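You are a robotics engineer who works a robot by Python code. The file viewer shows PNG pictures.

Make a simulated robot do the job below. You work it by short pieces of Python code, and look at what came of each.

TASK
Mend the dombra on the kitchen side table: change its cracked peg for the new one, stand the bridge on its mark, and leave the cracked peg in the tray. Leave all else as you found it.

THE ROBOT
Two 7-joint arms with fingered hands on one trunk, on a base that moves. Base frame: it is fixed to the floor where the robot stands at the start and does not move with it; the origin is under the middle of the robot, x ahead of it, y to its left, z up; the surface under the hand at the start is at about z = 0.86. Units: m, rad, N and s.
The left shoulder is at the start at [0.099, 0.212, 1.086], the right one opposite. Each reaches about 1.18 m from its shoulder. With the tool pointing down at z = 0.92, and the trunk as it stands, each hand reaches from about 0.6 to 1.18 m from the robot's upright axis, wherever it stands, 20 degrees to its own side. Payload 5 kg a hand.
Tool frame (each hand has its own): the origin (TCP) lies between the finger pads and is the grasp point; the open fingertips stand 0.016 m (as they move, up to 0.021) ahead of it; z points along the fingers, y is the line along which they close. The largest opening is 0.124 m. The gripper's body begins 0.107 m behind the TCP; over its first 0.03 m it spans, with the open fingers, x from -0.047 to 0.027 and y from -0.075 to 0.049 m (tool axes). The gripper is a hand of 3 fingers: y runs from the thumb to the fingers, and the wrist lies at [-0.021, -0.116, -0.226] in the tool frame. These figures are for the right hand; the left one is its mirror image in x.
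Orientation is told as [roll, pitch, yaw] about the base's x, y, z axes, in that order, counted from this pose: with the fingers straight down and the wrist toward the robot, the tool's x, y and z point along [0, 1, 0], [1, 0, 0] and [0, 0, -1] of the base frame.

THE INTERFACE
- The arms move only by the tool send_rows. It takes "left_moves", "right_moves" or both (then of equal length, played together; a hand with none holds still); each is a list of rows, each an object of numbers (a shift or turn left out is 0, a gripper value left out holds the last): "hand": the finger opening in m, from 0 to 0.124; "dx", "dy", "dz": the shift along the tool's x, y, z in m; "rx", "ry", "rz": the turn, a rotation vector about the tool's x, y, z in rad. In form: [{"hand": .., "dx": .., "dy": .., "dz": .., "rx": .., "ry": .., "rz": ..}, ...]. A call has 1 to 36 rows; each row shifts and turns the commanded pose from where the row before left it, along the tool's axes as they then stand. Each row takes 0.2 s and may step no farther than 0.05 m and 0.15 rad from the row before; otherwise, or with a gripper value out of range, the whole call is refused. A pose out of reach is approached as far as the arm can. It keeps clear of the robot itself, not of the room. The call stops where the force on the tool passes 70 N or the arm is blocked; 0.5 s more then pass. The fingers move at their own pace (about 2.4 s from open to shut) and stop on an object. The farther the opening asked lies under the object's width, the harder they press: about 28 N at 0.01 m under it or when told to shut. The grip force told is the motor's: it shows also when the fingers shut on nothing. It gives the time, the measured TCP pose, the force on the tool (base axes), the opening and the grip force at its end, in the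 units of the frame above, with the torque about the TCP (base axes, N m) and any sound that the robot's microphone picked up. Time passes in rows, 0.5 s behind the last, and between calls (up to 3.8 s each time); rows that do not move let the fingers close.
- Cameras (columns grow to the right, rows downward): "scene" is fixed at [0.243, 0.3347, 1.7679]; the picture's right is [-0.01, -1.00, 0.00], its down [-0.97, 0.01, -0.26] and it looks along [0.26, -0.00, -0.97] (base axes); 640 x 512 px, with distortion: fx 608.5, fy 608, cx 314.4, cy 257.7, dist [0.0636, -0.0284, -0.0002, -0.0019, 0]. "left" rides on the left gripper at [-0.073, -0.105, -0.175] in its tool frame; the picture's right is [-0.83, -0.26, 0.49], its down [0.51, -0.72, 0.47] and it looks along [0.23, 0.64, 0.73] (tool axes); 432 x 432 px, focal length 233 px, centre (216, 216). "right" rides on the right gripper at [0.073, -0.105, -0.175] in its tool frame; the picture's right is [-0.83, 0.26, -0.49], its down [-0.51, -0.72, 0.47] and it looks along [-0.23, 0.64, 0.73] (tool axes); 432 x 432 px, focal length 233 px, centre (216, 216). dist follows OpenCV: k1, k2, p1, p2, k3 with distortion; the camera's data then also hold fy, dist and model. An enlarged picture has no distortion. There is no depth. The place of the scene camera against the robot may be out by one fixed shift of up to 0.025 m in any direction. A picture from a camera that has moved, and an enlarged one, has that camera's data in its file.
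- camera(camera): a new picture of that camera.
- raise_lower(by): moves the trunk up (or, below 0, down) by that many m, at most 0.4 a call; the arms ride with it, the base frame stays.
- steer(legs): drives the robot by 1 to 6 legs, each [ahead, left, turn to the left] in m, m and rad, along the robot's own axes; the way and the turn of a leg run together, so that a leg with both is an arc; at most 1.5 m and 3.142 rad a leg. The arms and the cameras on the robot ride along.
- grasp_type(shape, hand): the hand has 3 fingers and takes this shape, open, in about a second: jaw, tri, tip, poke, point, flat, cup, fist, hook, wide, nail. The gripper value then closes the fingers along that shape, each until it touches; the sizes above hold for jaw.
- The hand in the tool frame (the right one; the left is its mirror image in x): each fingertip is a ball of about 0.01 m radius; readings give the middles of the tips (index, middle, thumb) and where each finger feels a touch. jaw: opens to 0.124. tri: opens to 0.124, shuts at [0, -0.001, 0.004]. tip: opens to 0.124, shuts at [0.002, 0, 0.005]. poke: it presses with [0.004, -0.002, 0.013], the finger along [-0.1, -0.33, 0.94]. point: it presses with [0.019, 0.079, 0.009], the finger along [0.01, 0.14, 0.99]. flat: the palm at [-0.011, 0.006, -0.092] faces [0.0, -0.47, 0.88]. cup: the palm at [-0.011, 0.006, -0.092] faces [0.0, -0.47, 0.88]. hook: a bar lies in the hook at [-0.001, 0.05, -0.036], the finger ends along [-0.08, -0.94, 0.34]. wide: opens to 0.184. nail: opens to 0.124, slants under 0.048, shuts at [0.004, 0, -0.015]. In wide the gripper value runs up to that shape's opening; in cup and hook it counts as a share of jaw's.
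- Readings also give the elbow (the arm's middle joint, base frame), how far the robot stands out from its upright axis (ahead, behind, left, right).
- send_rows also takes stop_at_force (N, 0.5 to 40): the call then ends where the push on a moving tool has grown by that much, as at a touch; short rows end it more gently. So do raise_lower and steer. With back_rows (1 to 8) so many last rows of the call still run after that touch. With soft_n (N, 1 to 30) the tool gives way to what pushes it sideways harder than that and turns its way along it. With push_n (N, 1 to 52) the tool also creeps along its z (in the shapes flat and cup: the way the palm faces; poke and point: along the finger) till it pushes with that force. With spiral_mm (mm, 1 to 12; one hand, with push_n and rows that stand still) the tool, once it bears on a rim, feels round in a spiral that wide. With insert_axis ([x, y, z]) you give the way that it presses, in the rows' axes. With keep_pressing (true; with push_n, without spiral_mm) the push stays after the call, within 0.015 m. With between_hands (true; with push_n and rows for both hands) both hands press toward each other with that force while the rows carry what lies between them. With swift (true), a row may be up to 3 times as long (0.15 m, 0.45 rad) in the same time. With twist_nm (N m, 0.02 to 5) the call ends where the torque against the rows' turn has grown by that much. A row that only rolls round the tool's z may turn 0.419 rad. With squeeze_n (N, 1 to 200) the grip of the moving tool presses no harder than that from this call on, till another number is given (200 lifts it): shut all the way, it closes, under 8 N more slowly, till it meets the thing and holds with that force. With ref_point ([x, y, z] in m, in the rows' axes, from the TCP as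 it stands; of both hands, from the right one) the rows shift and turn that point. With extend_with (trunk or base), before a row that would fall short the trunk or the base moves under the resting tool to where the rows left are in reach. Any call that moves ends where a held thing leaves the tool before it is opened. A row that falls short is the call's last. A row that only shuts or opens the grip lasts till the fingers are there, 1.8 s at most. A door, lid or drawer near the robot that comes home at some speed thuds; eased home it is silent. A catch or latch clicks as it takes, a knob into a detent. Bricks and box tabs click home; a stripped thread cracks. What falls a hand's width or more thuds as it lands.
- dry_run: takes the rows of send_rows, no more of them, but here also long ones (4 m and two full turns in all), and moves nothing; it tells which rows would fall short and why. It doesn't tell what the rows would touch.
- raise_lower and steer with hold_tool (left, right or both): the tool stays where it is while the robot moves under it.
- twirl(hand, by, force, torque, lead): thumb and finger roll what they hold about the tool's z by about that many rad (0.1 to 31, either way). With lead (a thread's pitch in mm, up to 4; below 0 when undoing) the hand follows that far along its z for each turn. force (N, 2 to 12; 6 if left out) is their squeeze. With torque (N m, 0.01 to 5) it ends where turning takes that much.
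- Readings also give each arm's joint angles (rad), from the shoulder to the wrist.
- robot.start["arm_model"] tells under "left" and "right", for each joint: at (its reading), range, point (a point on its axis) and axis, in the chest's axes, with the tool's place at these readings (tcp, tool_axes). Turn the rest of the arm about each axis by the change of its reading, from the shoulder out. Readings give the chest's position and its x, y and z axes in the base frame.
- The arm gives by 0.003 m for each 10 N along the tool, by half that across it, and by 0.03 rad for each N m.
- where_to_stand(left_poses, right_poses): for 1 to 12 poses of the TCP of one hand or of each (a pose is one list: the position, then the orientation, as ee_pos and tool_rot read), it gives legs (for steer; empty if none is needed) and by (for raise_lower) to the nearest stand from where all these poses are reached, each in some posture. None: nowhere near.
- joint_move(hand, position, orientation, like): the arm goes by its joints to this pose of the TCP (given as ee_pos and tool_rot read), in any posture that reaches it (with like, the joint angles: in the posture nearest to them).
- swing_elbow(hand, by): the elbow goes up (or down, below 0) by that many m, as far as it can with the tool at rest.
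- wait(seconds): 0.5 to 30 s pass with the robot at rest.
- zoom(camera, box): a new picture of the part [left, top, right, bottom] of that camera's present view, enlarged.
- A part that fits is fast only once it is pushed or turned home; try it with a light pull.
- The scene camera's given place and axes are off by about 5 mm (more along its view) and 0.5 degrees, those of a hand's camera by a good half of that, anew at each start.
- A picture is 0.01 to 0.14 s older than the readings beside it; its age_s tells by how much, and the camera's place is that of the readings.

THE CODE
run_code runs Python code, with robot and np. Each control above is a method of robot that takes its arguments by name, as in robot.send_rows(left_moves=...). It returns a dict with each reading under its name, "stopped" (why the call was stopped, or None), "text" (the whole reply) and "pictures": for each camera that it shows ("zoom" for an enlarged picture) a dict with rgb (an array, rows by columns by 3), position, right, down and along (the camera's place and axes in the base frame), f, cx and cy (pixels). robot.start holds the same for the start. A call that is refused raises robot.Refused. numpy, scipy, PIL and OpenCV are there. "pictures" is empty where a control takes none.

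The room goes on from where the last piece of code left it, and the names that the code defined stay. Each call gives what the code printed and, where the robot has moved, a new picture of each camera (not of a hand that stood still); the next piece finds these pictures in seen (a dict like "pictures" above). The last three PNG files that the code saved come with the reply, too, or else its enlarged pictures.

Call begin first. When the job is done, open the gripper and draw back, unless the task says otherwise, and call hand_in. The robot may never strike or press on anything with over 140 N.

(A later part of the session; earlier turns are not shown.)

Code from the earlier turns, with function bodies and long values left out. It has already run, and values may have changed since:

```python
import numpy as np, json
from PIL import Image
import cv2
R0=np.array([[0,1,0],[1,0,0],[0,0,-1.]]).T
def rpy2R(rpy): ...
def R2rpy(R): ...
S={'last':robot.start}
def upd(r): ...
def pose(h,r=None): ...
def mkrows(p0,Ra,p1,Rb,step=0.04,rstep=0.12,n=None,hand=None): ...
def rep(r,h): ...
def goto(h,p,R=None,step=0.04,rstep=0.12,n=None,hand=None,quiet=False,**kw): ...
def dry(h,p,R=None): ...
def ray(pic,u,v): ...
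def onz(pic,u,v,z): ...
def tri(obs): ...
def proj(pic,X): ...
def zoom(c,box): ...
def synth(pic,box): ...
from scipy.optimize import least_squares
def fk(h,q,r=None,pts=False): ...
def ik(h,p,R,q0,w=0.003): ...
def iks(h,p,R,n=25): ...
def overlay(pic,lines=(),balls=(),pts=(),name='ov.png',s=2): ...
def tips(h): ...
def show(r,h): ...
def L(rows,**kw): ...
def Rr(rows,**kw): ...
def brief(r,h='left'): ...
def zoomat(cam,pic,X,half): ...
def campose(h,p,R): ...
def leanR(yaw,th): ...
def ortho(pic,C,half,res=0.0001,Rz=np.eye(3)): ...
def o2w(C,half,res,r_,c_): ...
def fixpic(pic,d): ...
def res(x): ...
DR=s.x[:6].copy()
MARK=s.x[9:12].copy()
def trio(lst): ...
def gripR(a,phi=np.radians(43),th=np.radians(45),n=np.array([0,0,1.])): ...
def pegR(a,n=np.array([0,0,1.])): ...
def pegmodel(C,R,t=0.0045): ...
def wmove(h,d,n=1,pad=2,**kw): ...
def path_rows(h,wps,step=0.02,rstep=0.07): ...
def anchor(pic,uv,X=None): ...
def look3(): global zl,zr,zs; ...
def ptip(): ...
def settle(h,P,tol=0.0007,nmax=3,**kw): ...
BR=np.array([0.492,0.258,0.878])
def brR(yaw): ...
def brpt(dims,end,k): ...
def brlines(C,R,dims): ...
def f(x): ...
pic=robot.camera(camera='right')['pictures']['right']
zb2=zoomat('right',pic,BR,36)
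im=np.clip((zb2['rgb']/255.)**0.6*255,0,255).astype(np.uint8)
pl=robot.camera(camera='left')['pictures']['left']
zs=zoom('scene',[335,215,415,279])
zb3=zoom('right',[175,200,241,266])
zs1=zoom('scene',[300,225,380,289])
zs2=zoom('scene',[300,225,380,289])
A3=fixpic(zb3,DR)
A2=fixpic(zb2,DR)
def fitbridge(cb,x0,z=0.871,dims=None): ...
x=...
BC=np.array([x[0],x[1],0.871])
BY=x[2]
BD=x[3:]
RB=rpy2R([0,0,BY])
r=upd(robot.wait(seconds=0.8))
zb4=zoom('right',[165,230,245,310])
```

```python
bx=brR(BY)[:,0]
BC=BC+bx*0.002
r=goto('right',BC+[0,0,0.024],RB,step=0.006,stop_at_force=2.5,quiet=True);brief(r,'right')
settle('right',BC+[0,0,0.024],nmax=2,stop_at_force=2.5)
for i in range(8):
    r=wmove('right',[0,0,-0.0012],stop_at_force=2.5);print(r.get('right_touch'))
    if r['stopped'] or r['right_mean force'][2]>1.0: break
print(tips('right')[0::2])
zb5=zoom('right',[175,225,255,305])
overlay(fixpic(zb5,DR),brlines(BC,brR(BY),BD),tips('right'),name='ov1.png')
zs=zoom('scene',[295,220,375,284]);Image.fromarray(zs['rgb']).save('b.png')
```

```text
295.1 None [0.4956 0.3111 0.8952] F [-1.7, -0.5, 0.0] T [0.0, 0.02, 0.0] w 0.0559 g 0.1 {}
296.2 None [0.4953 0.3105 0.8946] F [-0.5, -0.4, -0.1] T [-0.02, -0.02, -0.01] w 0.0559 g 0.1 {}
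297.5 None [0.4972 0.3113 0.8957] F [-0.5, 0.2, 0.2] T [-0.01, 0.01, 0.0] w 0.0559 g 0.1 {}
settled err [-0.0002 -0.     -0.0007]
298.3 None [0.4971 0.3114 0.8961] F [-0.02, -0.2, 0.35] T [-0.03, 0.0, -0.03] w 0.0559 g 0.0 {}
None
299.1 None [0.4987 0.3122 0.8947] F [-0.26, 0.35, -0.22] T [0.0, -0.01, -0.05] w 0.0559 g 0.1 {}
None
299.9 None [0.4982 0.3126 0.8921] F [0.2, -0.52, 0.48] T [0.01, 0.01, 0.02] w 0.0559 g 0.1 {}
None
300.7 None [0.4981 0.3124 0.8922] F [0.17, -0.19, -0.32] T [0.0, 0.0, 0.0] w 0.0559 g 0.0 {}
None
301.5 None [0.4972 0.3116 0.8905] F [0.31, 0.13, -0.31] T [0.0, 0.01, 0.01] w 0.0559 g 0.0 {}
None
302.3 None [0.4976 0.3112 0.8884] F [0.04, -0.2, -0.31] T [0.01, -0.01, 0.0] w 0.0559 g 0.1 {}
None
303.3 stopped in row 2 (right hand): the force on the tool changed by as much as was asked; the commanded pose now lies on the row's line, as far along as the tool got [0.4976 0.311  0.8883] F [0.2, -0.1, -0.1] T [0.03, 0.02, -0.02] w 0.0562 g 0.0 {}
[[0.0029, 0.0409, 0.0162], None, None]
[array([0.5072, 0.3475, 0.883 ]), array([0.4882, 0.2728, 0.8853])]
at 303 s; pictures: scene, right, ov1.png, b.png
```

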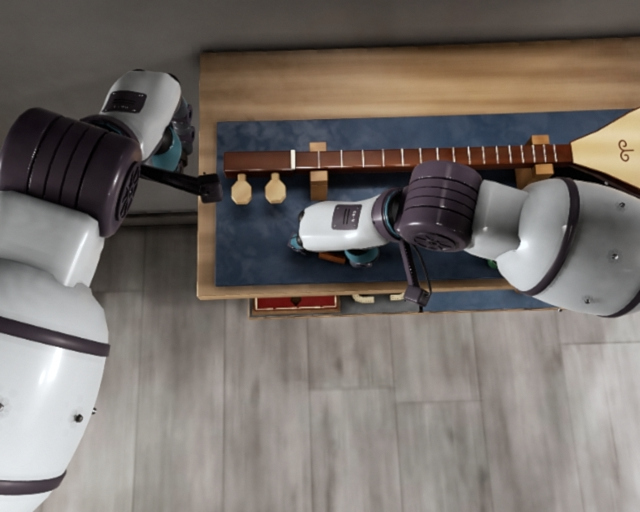

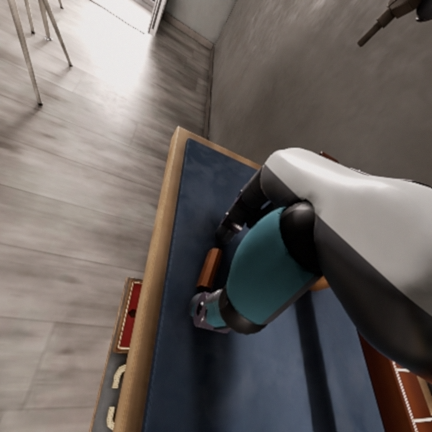

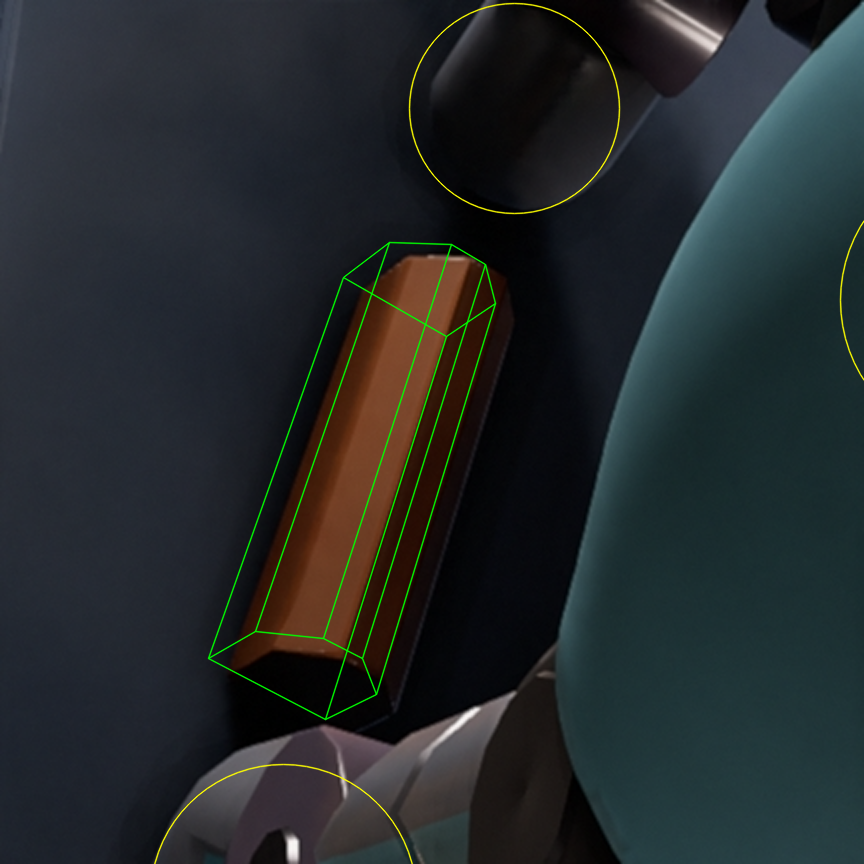

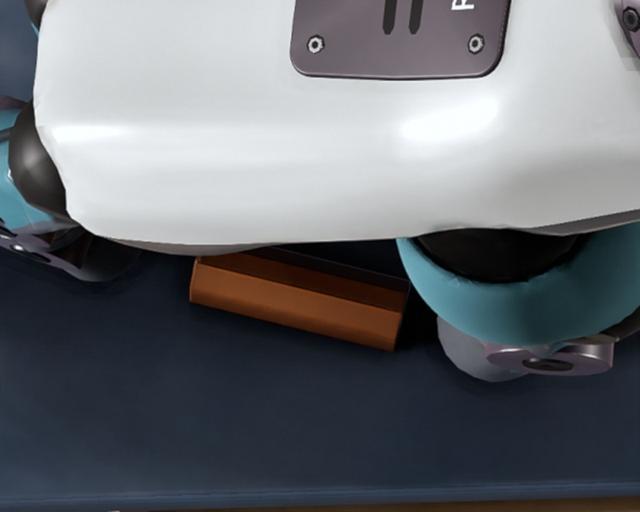

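```python
A5=fixpic(zb5,DR)
cb=[(A5,e,k,(u/2,v/2)) for e,k,(u,v) in [(1,1,(408,256)),(1,2,(468,259)),(1,3,(503,279)),(1,4,(514,318)),(-1,1,(275,648)),(-1,2,(341,654)),(-1,3,(381,676)),(-1,0,(230,672))]]
x=fitbridge(cb,[0.497,0.311,1.315,0.0196,0.0059,0.009,0.0019,0.0137],z=0.872)
p,R=pose('right');off=R.T@(np.array([x[0],x[1],0.872])-p);print('bridge base centre in tool',off,'dyaw',x[2]-R2rpy(R)[2])
```

```text
[0.4988 0.3102 1.3114 0.0194 0.0058 0.0084 0.0019 0.0128] [-0.   0.   0.   0.   0.   0.  -0.  -0.1 -0.  -0.1  0.   0.1  0.   0.
  0.   0. ]
bridge base centre in tool [-0.0013 -0.0005  0.0163] dyaw -0.003610609423328137
at 303 s; pictures: none, as the robot has not moved
```

```python
r=Rr([{'dx':-0.0014,'dz':-0.0003},{},{}])
zb6=zoom('right',[175,225,255,305])
r=Rr([{'hand':0.0}]+[{}]*5,squeeze_n=5)
zb7=zoom('right',[175,225,255,305])
r=wmove('right',[0,0,0.012],n=4);show(r,'right')
zb8=zoom('right',[175,225,255,305])
```

```text
t 304.0 stop: None
  pos [0.5, 0.3108, 0.8891] F [-0.7, -0.8, -0.3] T [0.0, 0.01, 0.01] w 0.0554 g 0.2
   {"right joints allow a turn about the tool's z of": [2.618, -1.571], 'stops so far': 1, 'right_mean force': [0.08, -0.02, 0.15], 'right_fingertips': [[-0.0002, 0.0367, 0.0046], [-0.0127, -0.0035, -0.0565], [-0.0006, -0.0393, 0.003]]}
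t 306.4 stop: None
  pos [0.4999, 0.3109, 0.8892] F [-0.5, 0.0, 1.3] T [0.0, 0.03, -0.01] w 0.0368 g 5.0
   {"right joints allow a turn about the tool's z of": [2.618, -1.571], 'stops so far': 1, 'right_mean force': [0.06, 0.25, 0.33], 'right_fingertips': [[0.0007, 0.0262, 0.0055], [-0.0123, -0.0043, -0.069], [0.0005, -0.0298, 0.0027]], 'right_touch': [[0.0004, 0.0185, 0.0054], None, [0.0004, -0.0213, 0.0026]]}
307.7 None [0.499  0.3118 0.8996] F [0.07, -0.08, 0.22] T [0.01, 0.03, 0.04] w 0.0368 g 5.4 {}
t 307.7 stop: None
  pos [0.499, 0.3118, 0.8996] F [0.6, -0.7, -0.8] T [0.01, 0.03, 0.04] w 0.0368 g 5.4
   {"right joints allow a turn about the tool's z of": [2.618, -1.571], 'stops so far': 1, 'right_mean force': [0.07, -0.08, 0.22], 'right_fingertips': [[0.0007, 0.0262, 0.0055], [-0.0118, -0.0035, -0.0689], [0.0005, -0.0298, 0.0027]], 'right_touch': [[0.0007, 0.0195, 0.0055], None, [0.0003, -0.0204, 0.0028]]}
at 308 s; pictures: scene, right, 423_zoom.png, 425_zoom.png, 427_zoom.png
```

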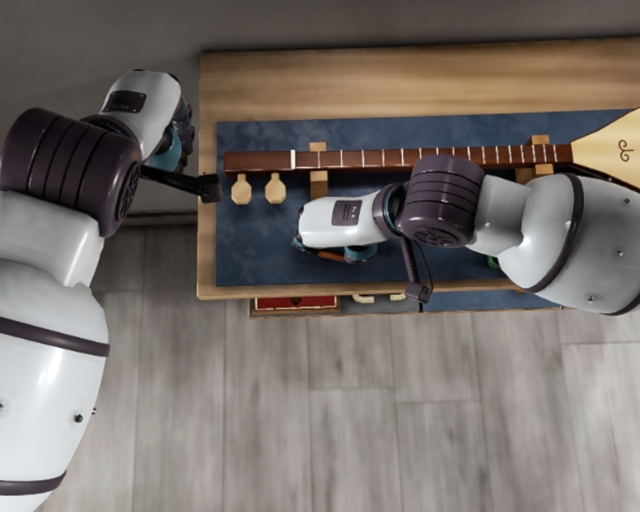

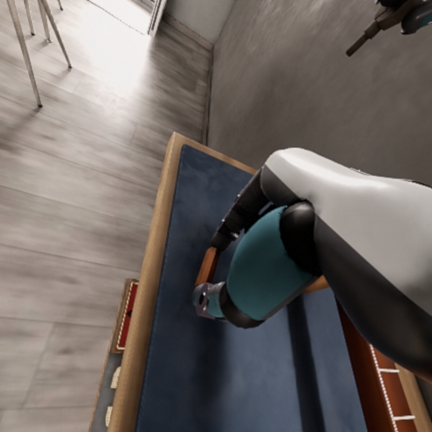

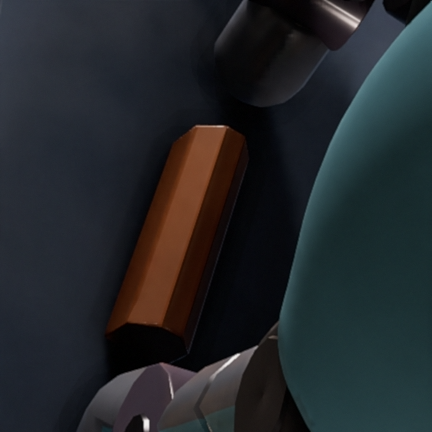

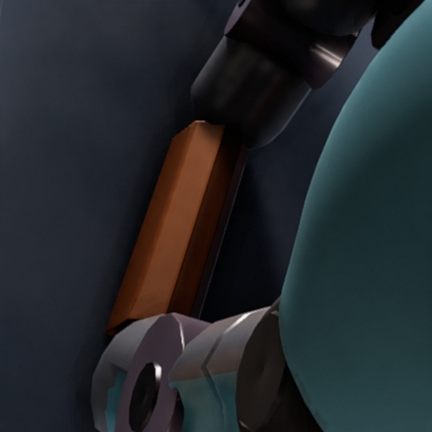

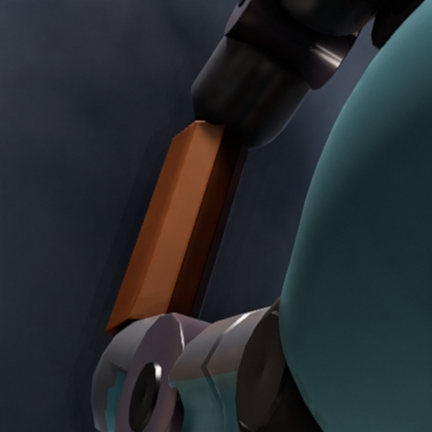

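```python
RM=rpy2R([0,0,0.027])
wps=[([0.505,0.27,0.94],RB),([0.515,0.12,1.0],rpy2R([0,0,0.9])),([0.53,-0.12,1.005],RM),([0.622,-0.29,1.005],RM)]
rows=path_rows('right',wps,0.04,0.14);d=robot.dry_run(right_moves=rows);print(len(rows),d['text'])
assert d['text'].startswith('every')
r=Rr(path_rows('right',wps[:2],0.015,0.06));assert r.get('right_touch') and not r['stopped']
r=Rr(path_rows('right',wps[2:3],0.015,0.06));assert r.get('right_touch') and not r['stopped']
print(r['right_joint angles'],r['right_elbow'])
r=goto('right',[0.60,-0.28,1.005],RM,step=0.015)
r=upd(robot.wait(seconds=0.8));brief(r,'right')
pic=robot.camera(camera='right')['pictures']['right']
zm1=zoomat('right',pic,MARK,45)
zb9=zoom('right',[175,225,255,305])
```

```text
19 every row is in reach
right fingertips at the last pose, as now bent (base frame): [[0.647, -0.289, 1.0], [0.619, -0.303, 1.074], [0.591, -0.291, 1.002]]
t 311.3 stop: None
  pos [0.5155, 0.1195, 1.0014] F [-0.6, -0.1, 0.4] T [0.01, -0.01, 0.01] w 0.0368 g 4.5
   {"right joints allow a turn about the tool's z of": [3.142, -2.967], 'stops so far': 1, 'right_fingertips': [[0.0007, 0.0262, 0.0055], [-0.0118, -0.0035, -0.0689], [0.0005, -0.0298, 0.0027]], 'right_touch': [[0.001, 0.019, 0.0052], None, [-0.0001, -0.0218, 0.0031]]}
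t 315.1 stop: None
  pos [0.5282, -0.1209, 1.0047] F [-0.7, -0.3, 0.3] T [0.03, -0.04, -0.02] w 0.0368 g 4.7
   {"right joints allow a turn about the tool's z of": [2.443, -3.665], 'stops so far': 1, 'right_fingertips': [[0.0007, 0.0262, 0.0055], [-0.0118, -0.0035, -0.0689], [0.0005, -0.0298, 0.0027]], 'right_touch': [[0.0011, 0.0193, 0.0048], None, [0.0003, -0.0211, 0.003]]}
[2.36, 0.798, -1.443, 1.939, 1.185, -1.466, 1.119] [0.2118, -0.528, 1.1446]
t 318.0 stopped None
   right ee_pos [0.5994, -0.2803, 1.0041]
   right tool_rot [-0.007, -0.004, 0.025]
   right force [0.2, -0.1, 0.0]
   right wrist_torque [0.0, 0.03, -0.01]
   right width 0.0368
   right gripper_force 5.0
   right joint angles [2.334, 0.962, -1.435, 1.737, 1.234, -1.323, 0.77]
   right elbow [0.1574, -0.5855, 1.1252]
318.8 None [ 0.5994 -0.2802  1.004 ] F [-0.04, -0.06, -0.39] T [-0.02, 0.0, 0.0] w 0.0368 g 5.0 {}
at 319 s; pictures: scene, right, 435_zoom.png, 436_zoom.png
```

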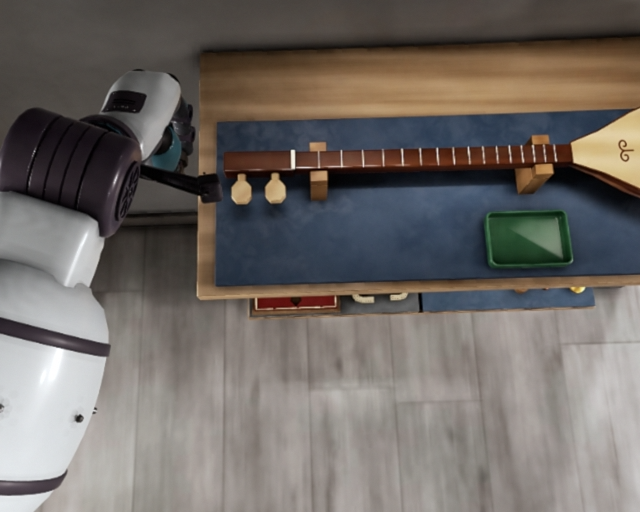

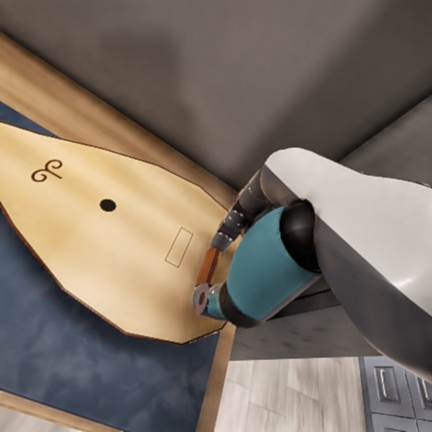

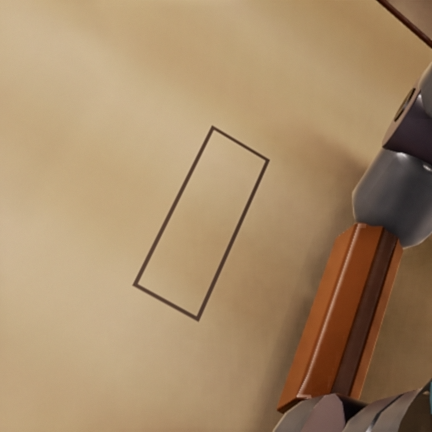

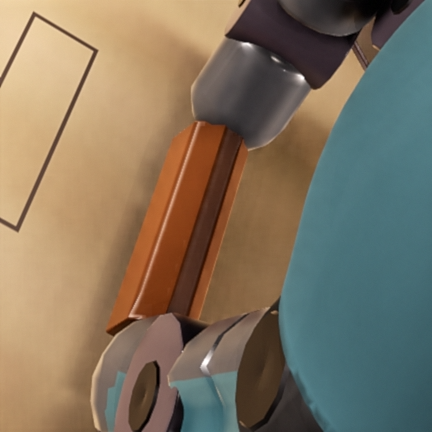

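```python
M1=fixpic(zm1,DR);B9=fixpic(zb9,DR)
cs=np.array([onz(M1,*uv,0.9578) for uv in [(212.5,127),(268.5,160),(198.5,320),(134.5,285)]]);print(cs)
MK=cs.mean(0);dv=(cs[0]+cs[1]-cs[2]-cs[3])/2;MY=np.arctan2(dv[1],dv[0]);print('mark',MK,MY,np.linalg.norm(dv))
p,R=pose('right')
BD=np.array([0.0196,0.0058,0.0085,0.0019,0.013])
cb=[(B9,1,0,(173,139)),(B9,1,1,(194,121)),(B9,1,2,(225,125)),(B9,1,4,(248,152)),(B9,-1,0,(107,330)),(B9,-1,1,(131,318))]
x=fitbridge(cb,[0.60,-0.28,0.025],z=p[2]-0.0171,dims=BD)
Bw=np.array([x[0],x[1],p[2]-0.0171]);B_t=R.T@(Bw-p);RB_t=R.T@brR(x[2]);print('bridge in tool',B_t,'dyaw',x[2]-R2rpy(R)[2])
overlay(B9,brlines(Bw,brR(x[2]),BD),name='ov1.png')
```

```text
[[ 0.6463 -0.2417  0.9578]
 [ 0.6466 -0.2574  0.9578]
 [ 0.6017 -0.2582  0.9578]
 [ 0.6015 -0.2424  0.9578]]
mark [ 0.624  -0.2499  0.9578] 0.01652862295087487 0.04487906565581424
[ 0.5993 -0.2776  0.0339] [ 0.  -0.1  0.2  0.   0.1 -0.5  0.1 -0.1 -0.1  0.4 -0.3  0.2]
bridge in tool [ 0.0027 -0.0001  0.0171] dyaw 0.008933215031305584
at 319 s; pictures: ov1.png
```

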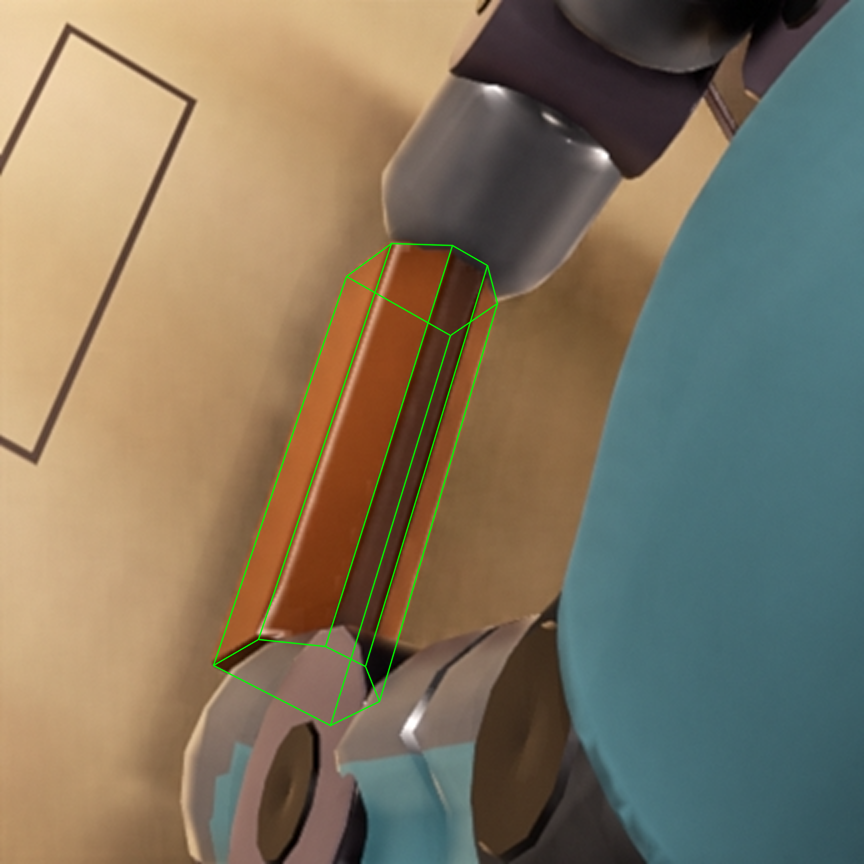

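```python
RM=rpy2R([0,0,0.011])
PT=p+np.array([MK[0]-Bw[0],MK[1]-Bw[1],0]);PT[2]=0.99
r=goto('right',PT,RM,step=0.01,stop_at_force=3,quiet=True)
PT[2]=0.980
r=goto('right',PT,RM,step=0.004,stop_at_force=2,quiet=True);brief(r,'right')
settle('right',PT,nmax=2,stop_at_force=2)
r=upd(robot.wait(seconds=0.6));brief(r,'right');print(r['right_tool_rot'])
zb10=zoom('right',[175,225,255,305])
def marklines(C,yaw):
    R_=brR(yaw);pts=[C+R_@np.array([sx*0.0225,sy*0.0079,0]) for sx,sy in [(1,1),(1,-1),(-1,-1),(-1,1)]];return [(pts[i],pts[(i+1)%4]) for i in range(4)]
Image.fromarray(cv2.resize(zb10['rgb'],None,fx=2,fy=2,interpolation=cv2.INTER_CUBIC)).save('a.png')
overlay(fixpic(zb10,DR),marklines(MK,0.02),name='ov1.png')
```

```text
321.8 None [ 0.6228 -0.2536  0.9805] F [-0.4, 0.1, 0.1] T [0.0, 0.02, 0.01] w 0.0368 g 4.9 {}
322.9 None [ 0.624  -0.2526  0.98  ] F [0.4, -0.6, -0.5] T [-0.01, 0.02, -0.03] w 0.0368 g 4.6 {}
settled err [0.0002 0.0002 0.    ]
324.0 None [ 0.6239 -0.2528  0.98  ] F [0.02, 0.12, 0.0] T [-0.01, -0.01, 0.0] w 0.0368 g 5.2 {}
[0.0, 0.003, 0.011]
at 324 s; pictures: scene, right, a.png, ov1.png
```

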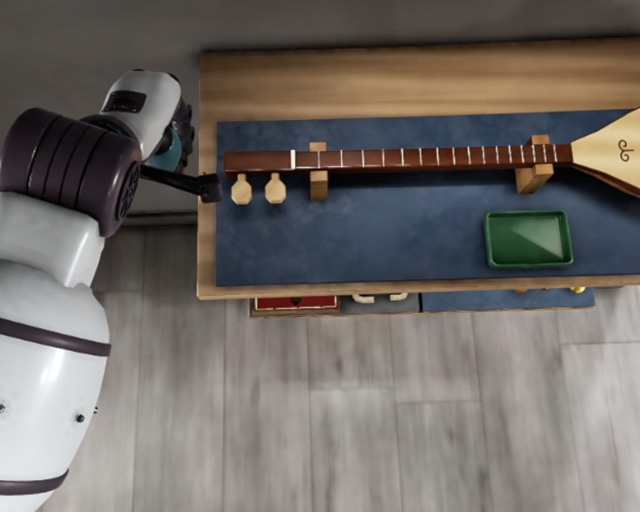

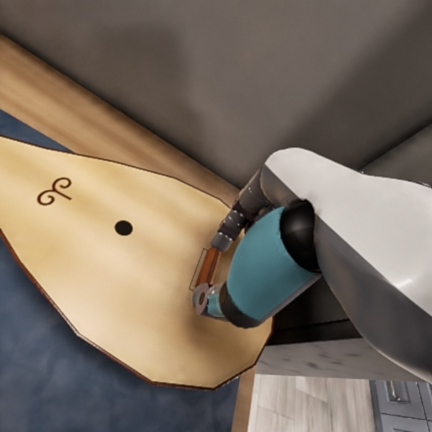

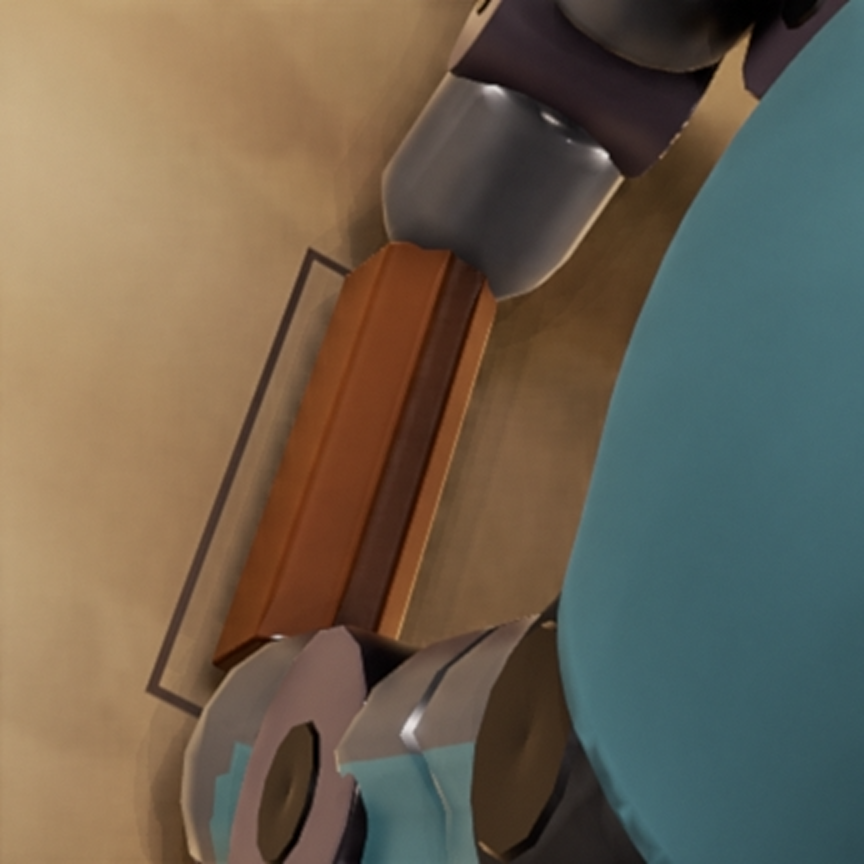

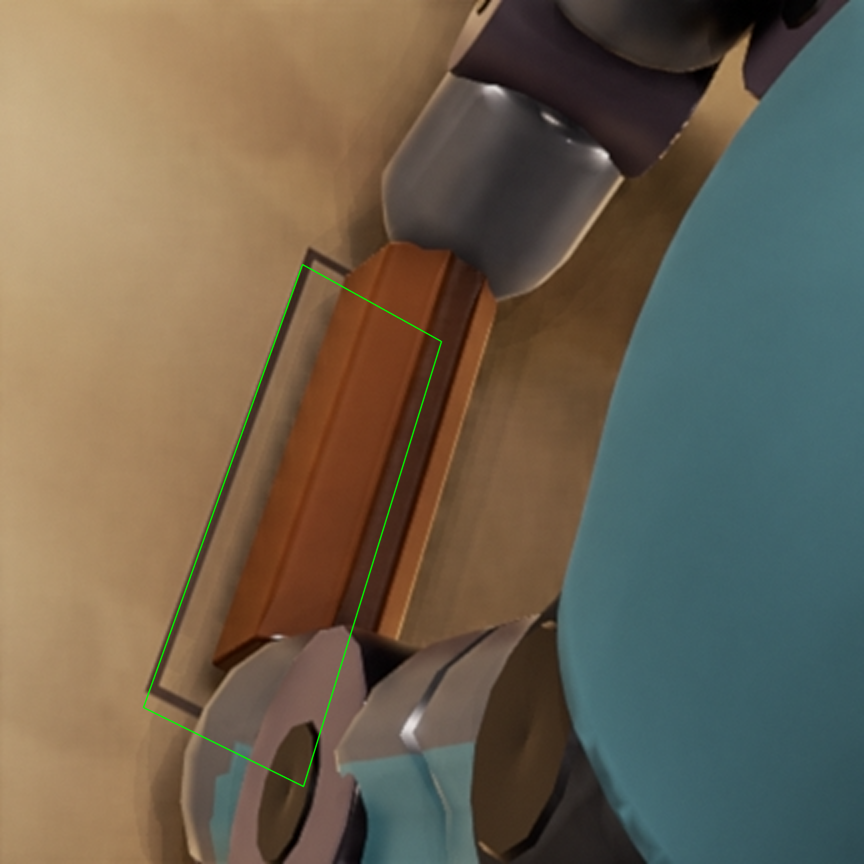

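```python
def bdiff(pic,m1,m2,zb):
    q=fixpic(pic,DR)
    Ma,Mb=[onz(q,u/2,v/2,0.9578) for u,v in (m1,m2)];Ba,Bb=[onz(q,u/2,v/2,zb) for u,v in ((347,277),(214,661))]
    ym=np.arctan2(*(Ma-Mb)[[1,0]]);yb=np.arctan2(*(Ba-Bb)[[1,0]])
    Mc=(Ma+Mb)/2-brR(ym)[:,1]*0.0079;Bc=(Ba+Bb)/2-brR(yb)[:,1]*0.0058
    print('mark',Mc,ym,np.linalg.norm(Ma-Mb),'bridge',Bc,yb,np.linalg.norm(Ba-Bb),'need',Mc-Bc);return Mc-Bc
p,R=pose('right')
d=bdiff(zb10,(311,251),(151,690),p[2]-0.0171)
r=wmove('right',[d[0],d[1],-0.0025],n=2,stop_at_force=1.5)
for i in range(8):
    r=wmove('right',[0,0,-0.0007],stop_at_force=1.5);print(r.get('right_touch'))
    if r['stopped'] or r['right_mean force'][2]>0.8: break
zb11=zoom('right',[175,225,255,305])
Image.fromarray(cv2.resize(zb11['rgb'],None,fx=2,fy=2,interpolation=cv2.INTER_CUBIC)).save('a.png')
```

```text
mark [ 0.6256 -0.2501  0.9578] 0.014675326212020404 0.04513622348048811 bridge [ 0.625  -0.2507  0.9629] 0.0180487736941529 0.038811802469695726 need [ 0.0006  0.0005 -0.0051]
325.0 None [ 0.6266 -0.2521  0.9773] F [-0.14, 0.27, 0.01] T [0.01, 0.03, -0.03] w 0.0368 g 5.3 {}
325.8 None [ 0.6266 -0.2521  0.9773] F [-0.06, 0.31, -0.04] T [-0.02, 0.03, 0.0] w 0.0368 g 4.9 {}
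[[0.001, 0.0181, 0.0055], None, [0.0, -0.0204, 0.003]]
326.6 None [ 0.6263 -0.252   0.9769] F [0.13, -0.05, 0.01] T [0.0, 0.0, -0.02] w 0.0368 g 5.2 {}
[[0.0014, 0.0196, 0.0049], None, [-0.0006, -0.0206, 0.0029]]
327.4 None [ 0.6263 -0.2525  0.9751] F [-0.2, -0.15, -0.11] T [-0.01, 0.02, -0.04] w 0.0368 g 5.1 {}
[[0.0015, 0.0189, 0.0049], None, [-0.0002, -0.0211, 0.0034]]
328.2 None [ 0.6263 -0.2525  0.9752] F [-0.18, -0.63, 0.13] T [0.02, 0.0, 0.02] w 0.0368 g 4.8 {}
[[0.001, 0.0185, 0.0059], None, [0.0001, -0.0202, 0.0033]]
329.2 stopped in row 3 (right hand): the force on the tool changed by as much as was asked; the commanded pose now lies on the row's line, as far along as the tool got [ 0.6262 -0.2512  0.9743] F [-0.18, -0.79, 1.17] T [-0.01, 0.01, -0.01] w 0.0368 g 4.9 {}
[[0.0014, 0.0202, 0.0067], None, [0.0005, -0.021, 0.0039]]
at 329 s; pictures: scene, right, a.png
```

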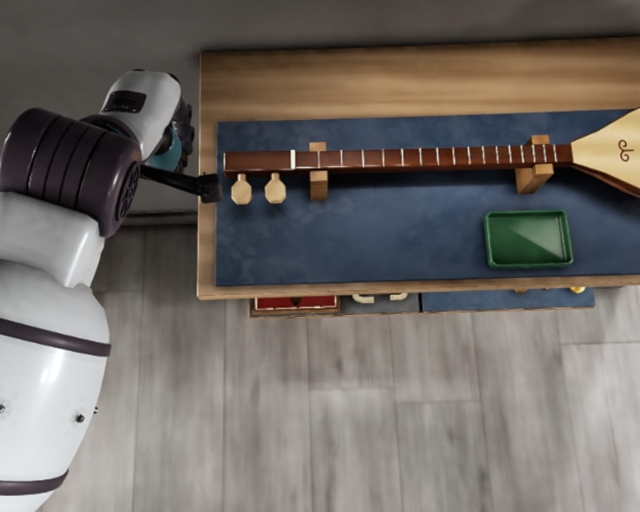

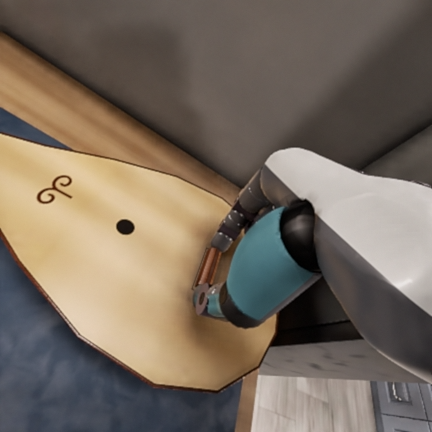

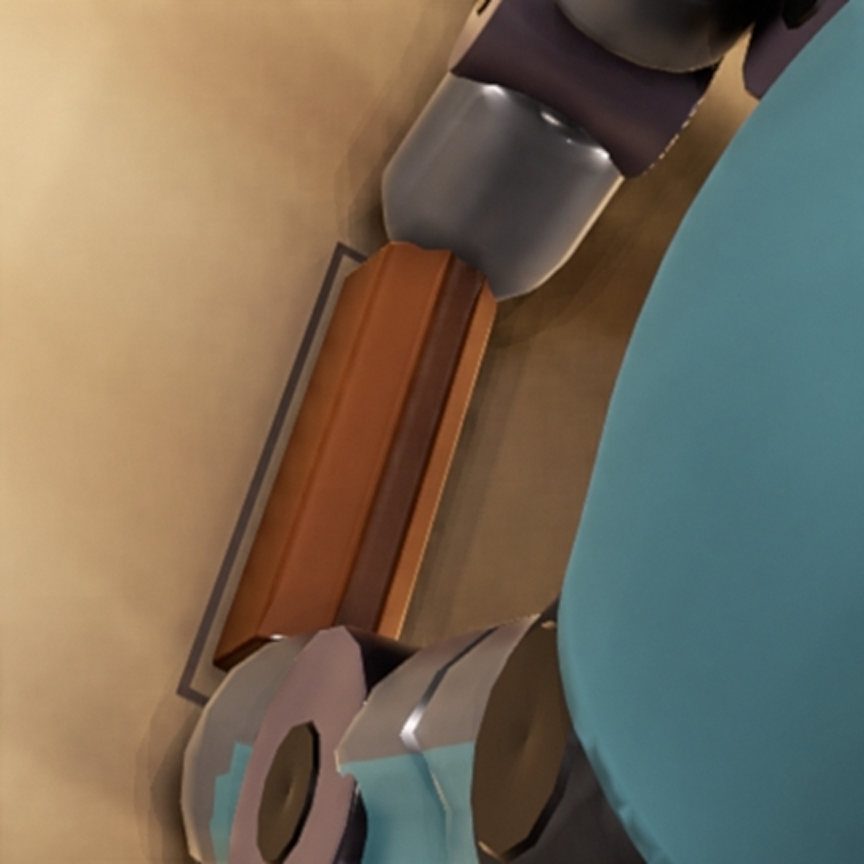

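```python
d=bdiff(zb11,(341,245),(182,692),0.9578)
assert np.linalg.norm(d[:2])<0.0015
r=Rr([{'hand':0.046},{},{},{}])
r=Rr([{'hand':0.056},{},{}])
r=wmove('right',[0,0,0.04],n=8,pad=0,stop_at_force=3)
r=goto('right',[0.585,-0.285,1.03],RM,step=0.02,quiet=True);r=upd(robot.wait(seconds=0.6))
pic=robot.camera(camera='right')['pictures']['right'];zc1=zoomat('right',pic,MK,36)
r=goto('right',[0.57,-0.17,1.05],[0,0,-0.9],step=0.02,quiet=True);r=upd(robot.wait(seconds=0.6));brief(r,'right')
pic=robot.camera(camera='right')['pictures']['right'];zc2=zoomat('right',pic,MK,36)
```

```text
mark [ 0.6231 -0.2508  0.9578] 0.015104633216703241 0.045096339542439294 bridge [ 0.6235 -0.2503  0.9578] 0.018379575084905855 0.038785154111819806 need [-0.0004 -0.0004  0.    ]
t 331.3 stop: None
  pos [0.6263, -0.2511, 0.9743] F [-0.4, 0.3, 0.3] T [0.01, -0.03, 0.03] w 0.0445 g 0.1
   {"right joints allow a turn about the tool's z of": [2.618, -2.443], 'stops so far': 1, 'right_mean force': [-0.1, -0.37, 0.8], 'right_fingertips': [[0.0009, 0.0313, 0.005], [-0.0118, -0.0035, -0.0689], [-0.0003, -0.0337, 0.0035]], 'right_touch': [[0.0055, 0.0339, 0.0162], None, None]}
t 332.5 stop: None
  pos [0.6263, -0.2512, 0.9743] F [1.0, 0.1, 1.3] T [0.01, -0.03, 0.02] w 0.0561 g 0.1
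   {"right joints allow a turn about the tool's z of": [2.618, -2.443], 'stops so far': 1, 'right_mean force': [-0.19, -0.13, 0.25], 'right_fingertips': [[0.0005, 0.0383, 0.005], [-0.0121, -0.004, -0.0576], [0.0002, -0.0391, 0.0035]], 'right_touch': [[0.0034, 0.0428, 0.0163], None, None]}
334.5 None [ 0.6262 -0.2511  1.0143] F [0.2, -1.0, -0.6] T [0.02, -0.04, -0.01] w 0.0564 g 0.1 {}
339.3 None [ 0.5705 -0.1698  1.0511] F [0.17, 0.02, 0.36] T [-0.01, 0.0, -0.02] w 0.0562 g 0.1 {}
at 339 s; pictures: scene, right, 460_zoom.png, 464_zoom.png
```

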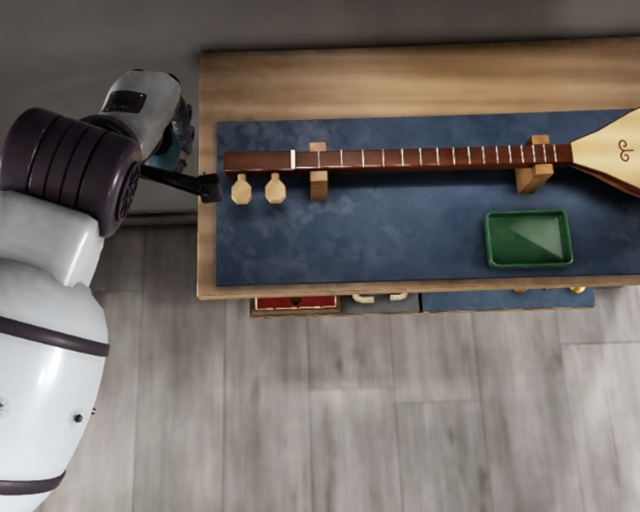

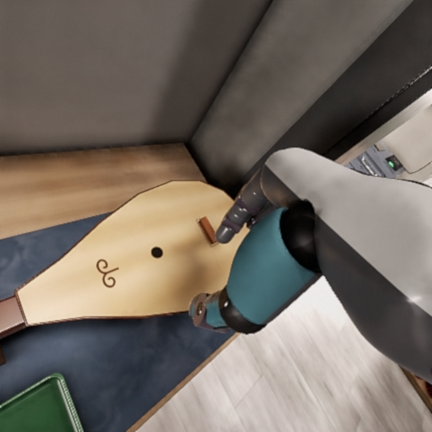

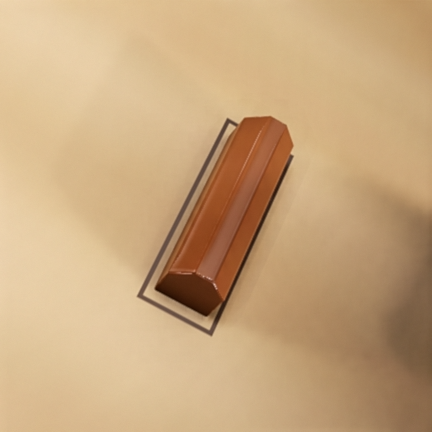

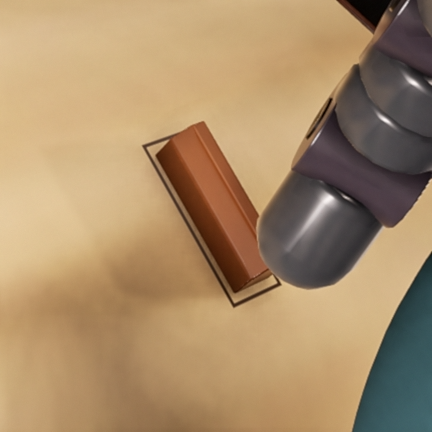

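```python
r=goto('right',[0.50,-0.16,1.06],[0,0,0.3],step=0.025,quiet=True);r=upd(robot.wait(seconds=0.6));brief(r,'right')
pr=robot.camera(camera='right')['pictures']['right']
zt=zoomat('right',pr,np.array([0.525,0.0,0.885]),65)
zts=zoom('scene',[470,190,590,286])
```

```text
342.5 None [ 0.5012 -0.1617  1.0586] F [0.11, -0.32, -0.02] T [-0.02, 0.01, -0.01] w 0.0562 g 0.1 {}
at 342 s; pictures: scene, right, 469_zoom.png, 470_zoom.png
```

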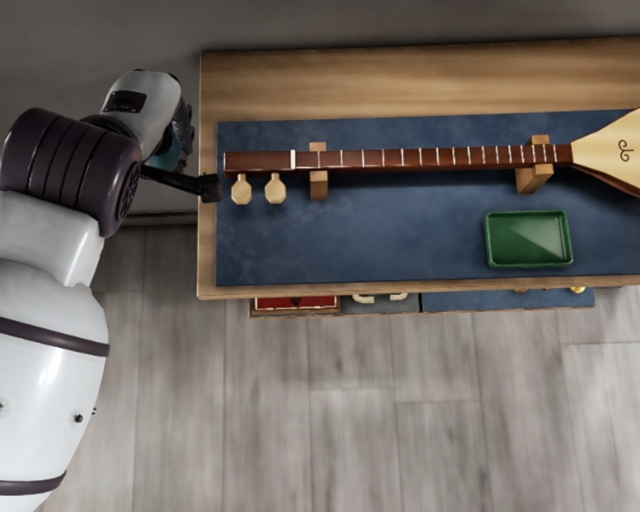

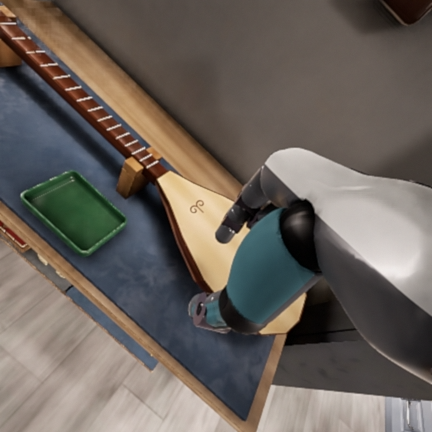

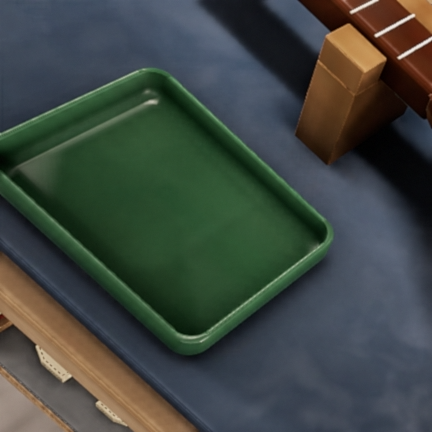

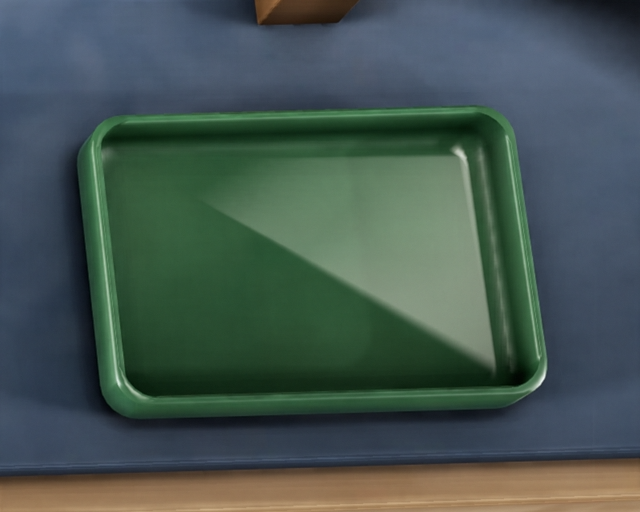

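```python
T1=fixpic(zt,DR);Ts=dict(zts);Ts['position']=zts['position']+np.array([0.0134,0.0038,0.0058])
for a_,b_ in [((152,69),(104,122)),((331,232),(505,113)),((192,341),(541,384))]: print(tri([(T1,*a_),(Ts,*b_)]),onz(T1,*a_,0.892))
print('bottom edge',onz(T1,188,355,0.873),'cradle foot',onz(T1,330,165,0.872),onz(T1,296,135,0.872))
TH=np.radians(55)
RT=leanR(0,TH);print(RT)
TC=np.array([0.519,0.008])
tip_t=np.array([0,0,0.051])
def tcp_for(z): # tip 25 mm right of the tray centre
    return np.array([TC[0],TC[1]-0.025,z])-RT@tip_t
print(tcp_for(0.88))
wps=[([0.52,0.36,1.10],R0),([0.515,0.16,1.03],RT),(tcp_for(0.94),RT),(tcp_for(0.878),RT)]
rows=path_rows('left',wps,0.04,0.14);d=robot.dry_run(left_moves=rows);print(len(rows),d['text'])
```

```text
(array([0.5534, 0.0712, 0.8951]), [0.003, 0.003]) [0.5517 0.0728 0.892 ]
(array([ 0.5535, -0.0409,  0.9004]), [0.0025, 0.0025]) [ 0.555  -0.0385  0.892 ]
(array([ 0.4765, -0.0428,  0.8997]), [0.0004, 0.0004]) [ 0.4782 -0.041   0.892 ]
bottom edge [ 0.4784 -0.0403  0.873 ] cradle foot [ 0.5919 -0.0048  0.872 ] [0.5907 0.0183 0.872 ]
[[ 0.      1.      0.    ]
 [ 0.5736  0.     -0.8192]
 [-0.8192  0.     -0.5736]]
[0.519  0.0248 0.9093]
17 every row is in reach
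left fingertips at the last pose, as now bent (base frame): [[0.531, 0.014, 0.914], [0.531, 0.028, 0.894], [0.504, 0.023, 0.905]]
at 342 s; pictures: scene
```

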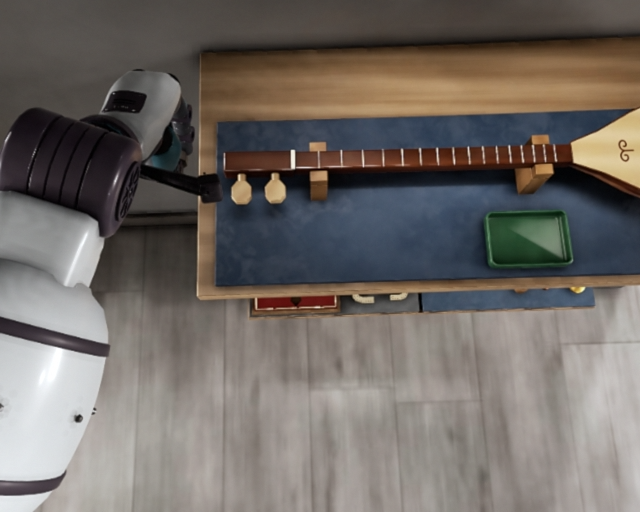

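```python
TC=np.array([0.514,0.012])
wps=[([0.52,0.36,1.10],R0),([0.512,0.16,1.03],RT),(tcp_for(0.93),RT)]
r=L(path_rows('left',wps,0.02,0.08));print(r['left_elbow']);assert not r['stopped']
r=goto('left',tcp_for(0.892),RT,step=0.006,stop_at_force=2.5,quiet=True);brief(r)
if not r['stopped']:
  for i in range(12):
    r=wmove('left',[0,0,-0.0015],stop_at_force=2)
    if r['stopped'] or r['left_mean force'][2]>0.7: break
zt2=zoomat('right',pr,np.array([0.515,0.02,0.895]),55)
zl=zoom('left',[150,200,290,340])
```

```text
t 348.5 stop: None
  pos [0.5144, 0.029, 0.9591] F [0.0, -0.8, -0.2] T [-0.03, 0.01, -0.03] w 0.0063 g 12.3
   {"left joints allow a turn about the tool's z of": [6.283, -0.175], 'stops so far': 1, 'left_fingertips': [[-0.0114, 0.0125, 0.0042], [0.0127, 0.0126, 0.0048], [-0.0006, -0.0144, 0.0036]], 'left_touch': [[-0.012, 0.0054, 0.0052], [0.0119, 0.0058, 0.0053], [0.0006, -0.0057, 0.0041]]}
[0.1603, 0.4677, 1.3579]
350.5 None [0.512  0.0293 0.9199] F [0.2, 0.8, 0.8] T [0.02, 0.02, 0.02] w 0.0063 g 11.8 {}
351.2 None [0.5125 0.0296 0.9187] F [-0.23, 0.07, -0.31] T [0.02, -0.03, 0.0] w 0.0063 g 11.9 {}
352.1 None [0.5113 0.0296 0.9183] F [0.55, 0.26, -0.08] T [-0.03, 0.01, 0.03] w 0.0063 g 12.4 {}
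352.9 None [0.5118 0.0293 0.9187] F [0.29, -0.48, -0.59] T [-0.02, -0.01, -0.01] w 0.0063 g 12.0 {}
353.6 None [0.5123 0.0294 0.9165] F [-0.08, -0.49, -0.31] T [0.01, 0.02, -0.01] w 0.0063 g 11.8 {}
354.4 None [0.5118 0.0289 0.9141] F [0.03, 0.15, -0.04] T [0.01, 0.01, 0.04] w 0.0063 g 12.0 {}
355.2 None [0.5127 0.0288 0.9113] F [-0.24, 0.19, -0.44] T [0.02, 0.02, -0.03] w 0.0063 g 11.8 {}
356.1 None [0.5118 0.0289 0.9104] F [-0.11, -0.14, 0.09] T [-0.01, -0.01, 0.03] w 0.0063 g 11.7 {}
356.9 None [0.5122 0.0298 0.9098] F [-0.23, -0.13, -0.62] T [0.02, 0.0, -0.04] w 0.0063 g 11.8 {}
357.6 None [0.5123 0.0287 0.9086] F [0.16, 0.22, 1.48] T [-0.04, 0.0, 0.0] w 0.0063 g 11.6 {}
at 358 s; pictures: scene, left, 485_zoom.png, 486_zoom.png
```

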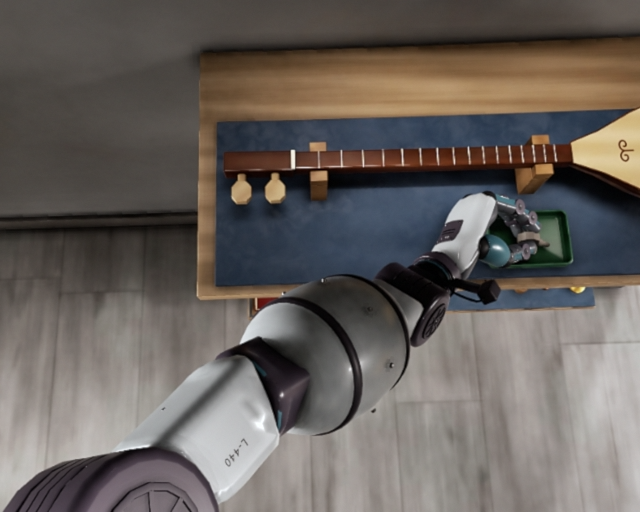

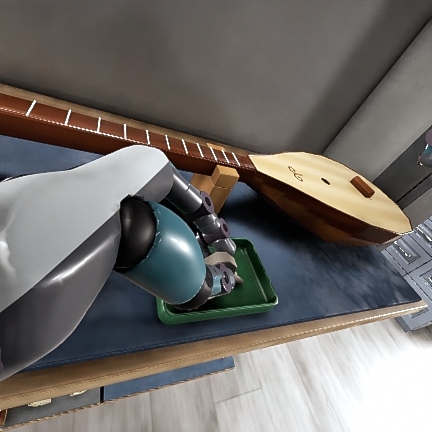

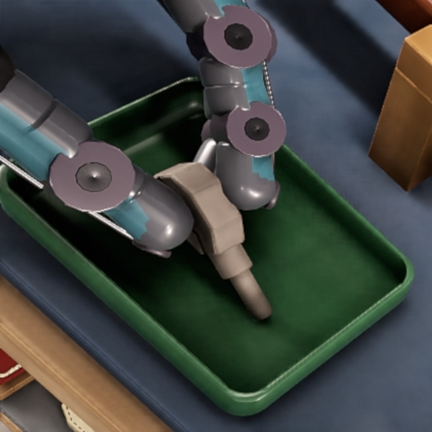

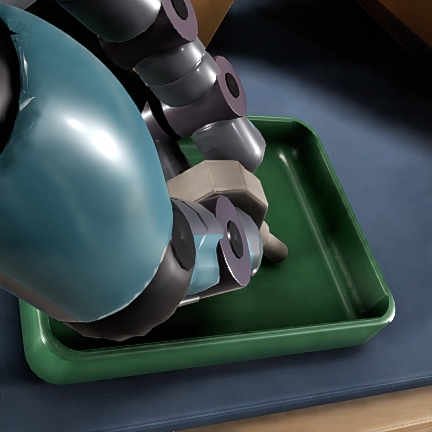

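```python
r=L([{'hand':0.016},{},{}])
r=L([{'hand':0.028},{},{},{}])
zt3=zoomat('right',pr,np.array([0.515,0.02,0.895]),55)
```

```text
t 359.2 stop: None
  pos [0.5124, 0.0285, 0.9082] F [0.0, -0.3, -0.5] T [0.01, 0.0, -0.03] w 0.0149 g 0.1
   {"left joints allow a turn about the tool's z of": [6.283, -0.175], 'stops so far': 1, 'left_mean force': [0.0, 0.03, 0.28], 'left_fingertips': [[-0.0119, 0.0167, 0.0048], [0.0122, 0.0165, 0.0052], [0.0001, -0.0187, 0.0041]]}
t 360.6 stop: None
  pos [0.5123, 0.0285, 0.9082] F [-0.5, -0.3, -0.4] T [0.04, 0.0, 0.03] w 0.0256 g 0.0
   {"left joints allow a turn about the tool's z of": [6.283, -0.175], 'stops so far': 1, 'left_mean force': [-0.23, 0.17, -0.1], 'left_fingertips': [[-0.0118, 0.0225, 0.0057], [0.0119, 0.0241, 0.0049], [0.0, -0.025, 0.0044]]}
at 361 s; pictures: scene, left, 490_zoom.png
```

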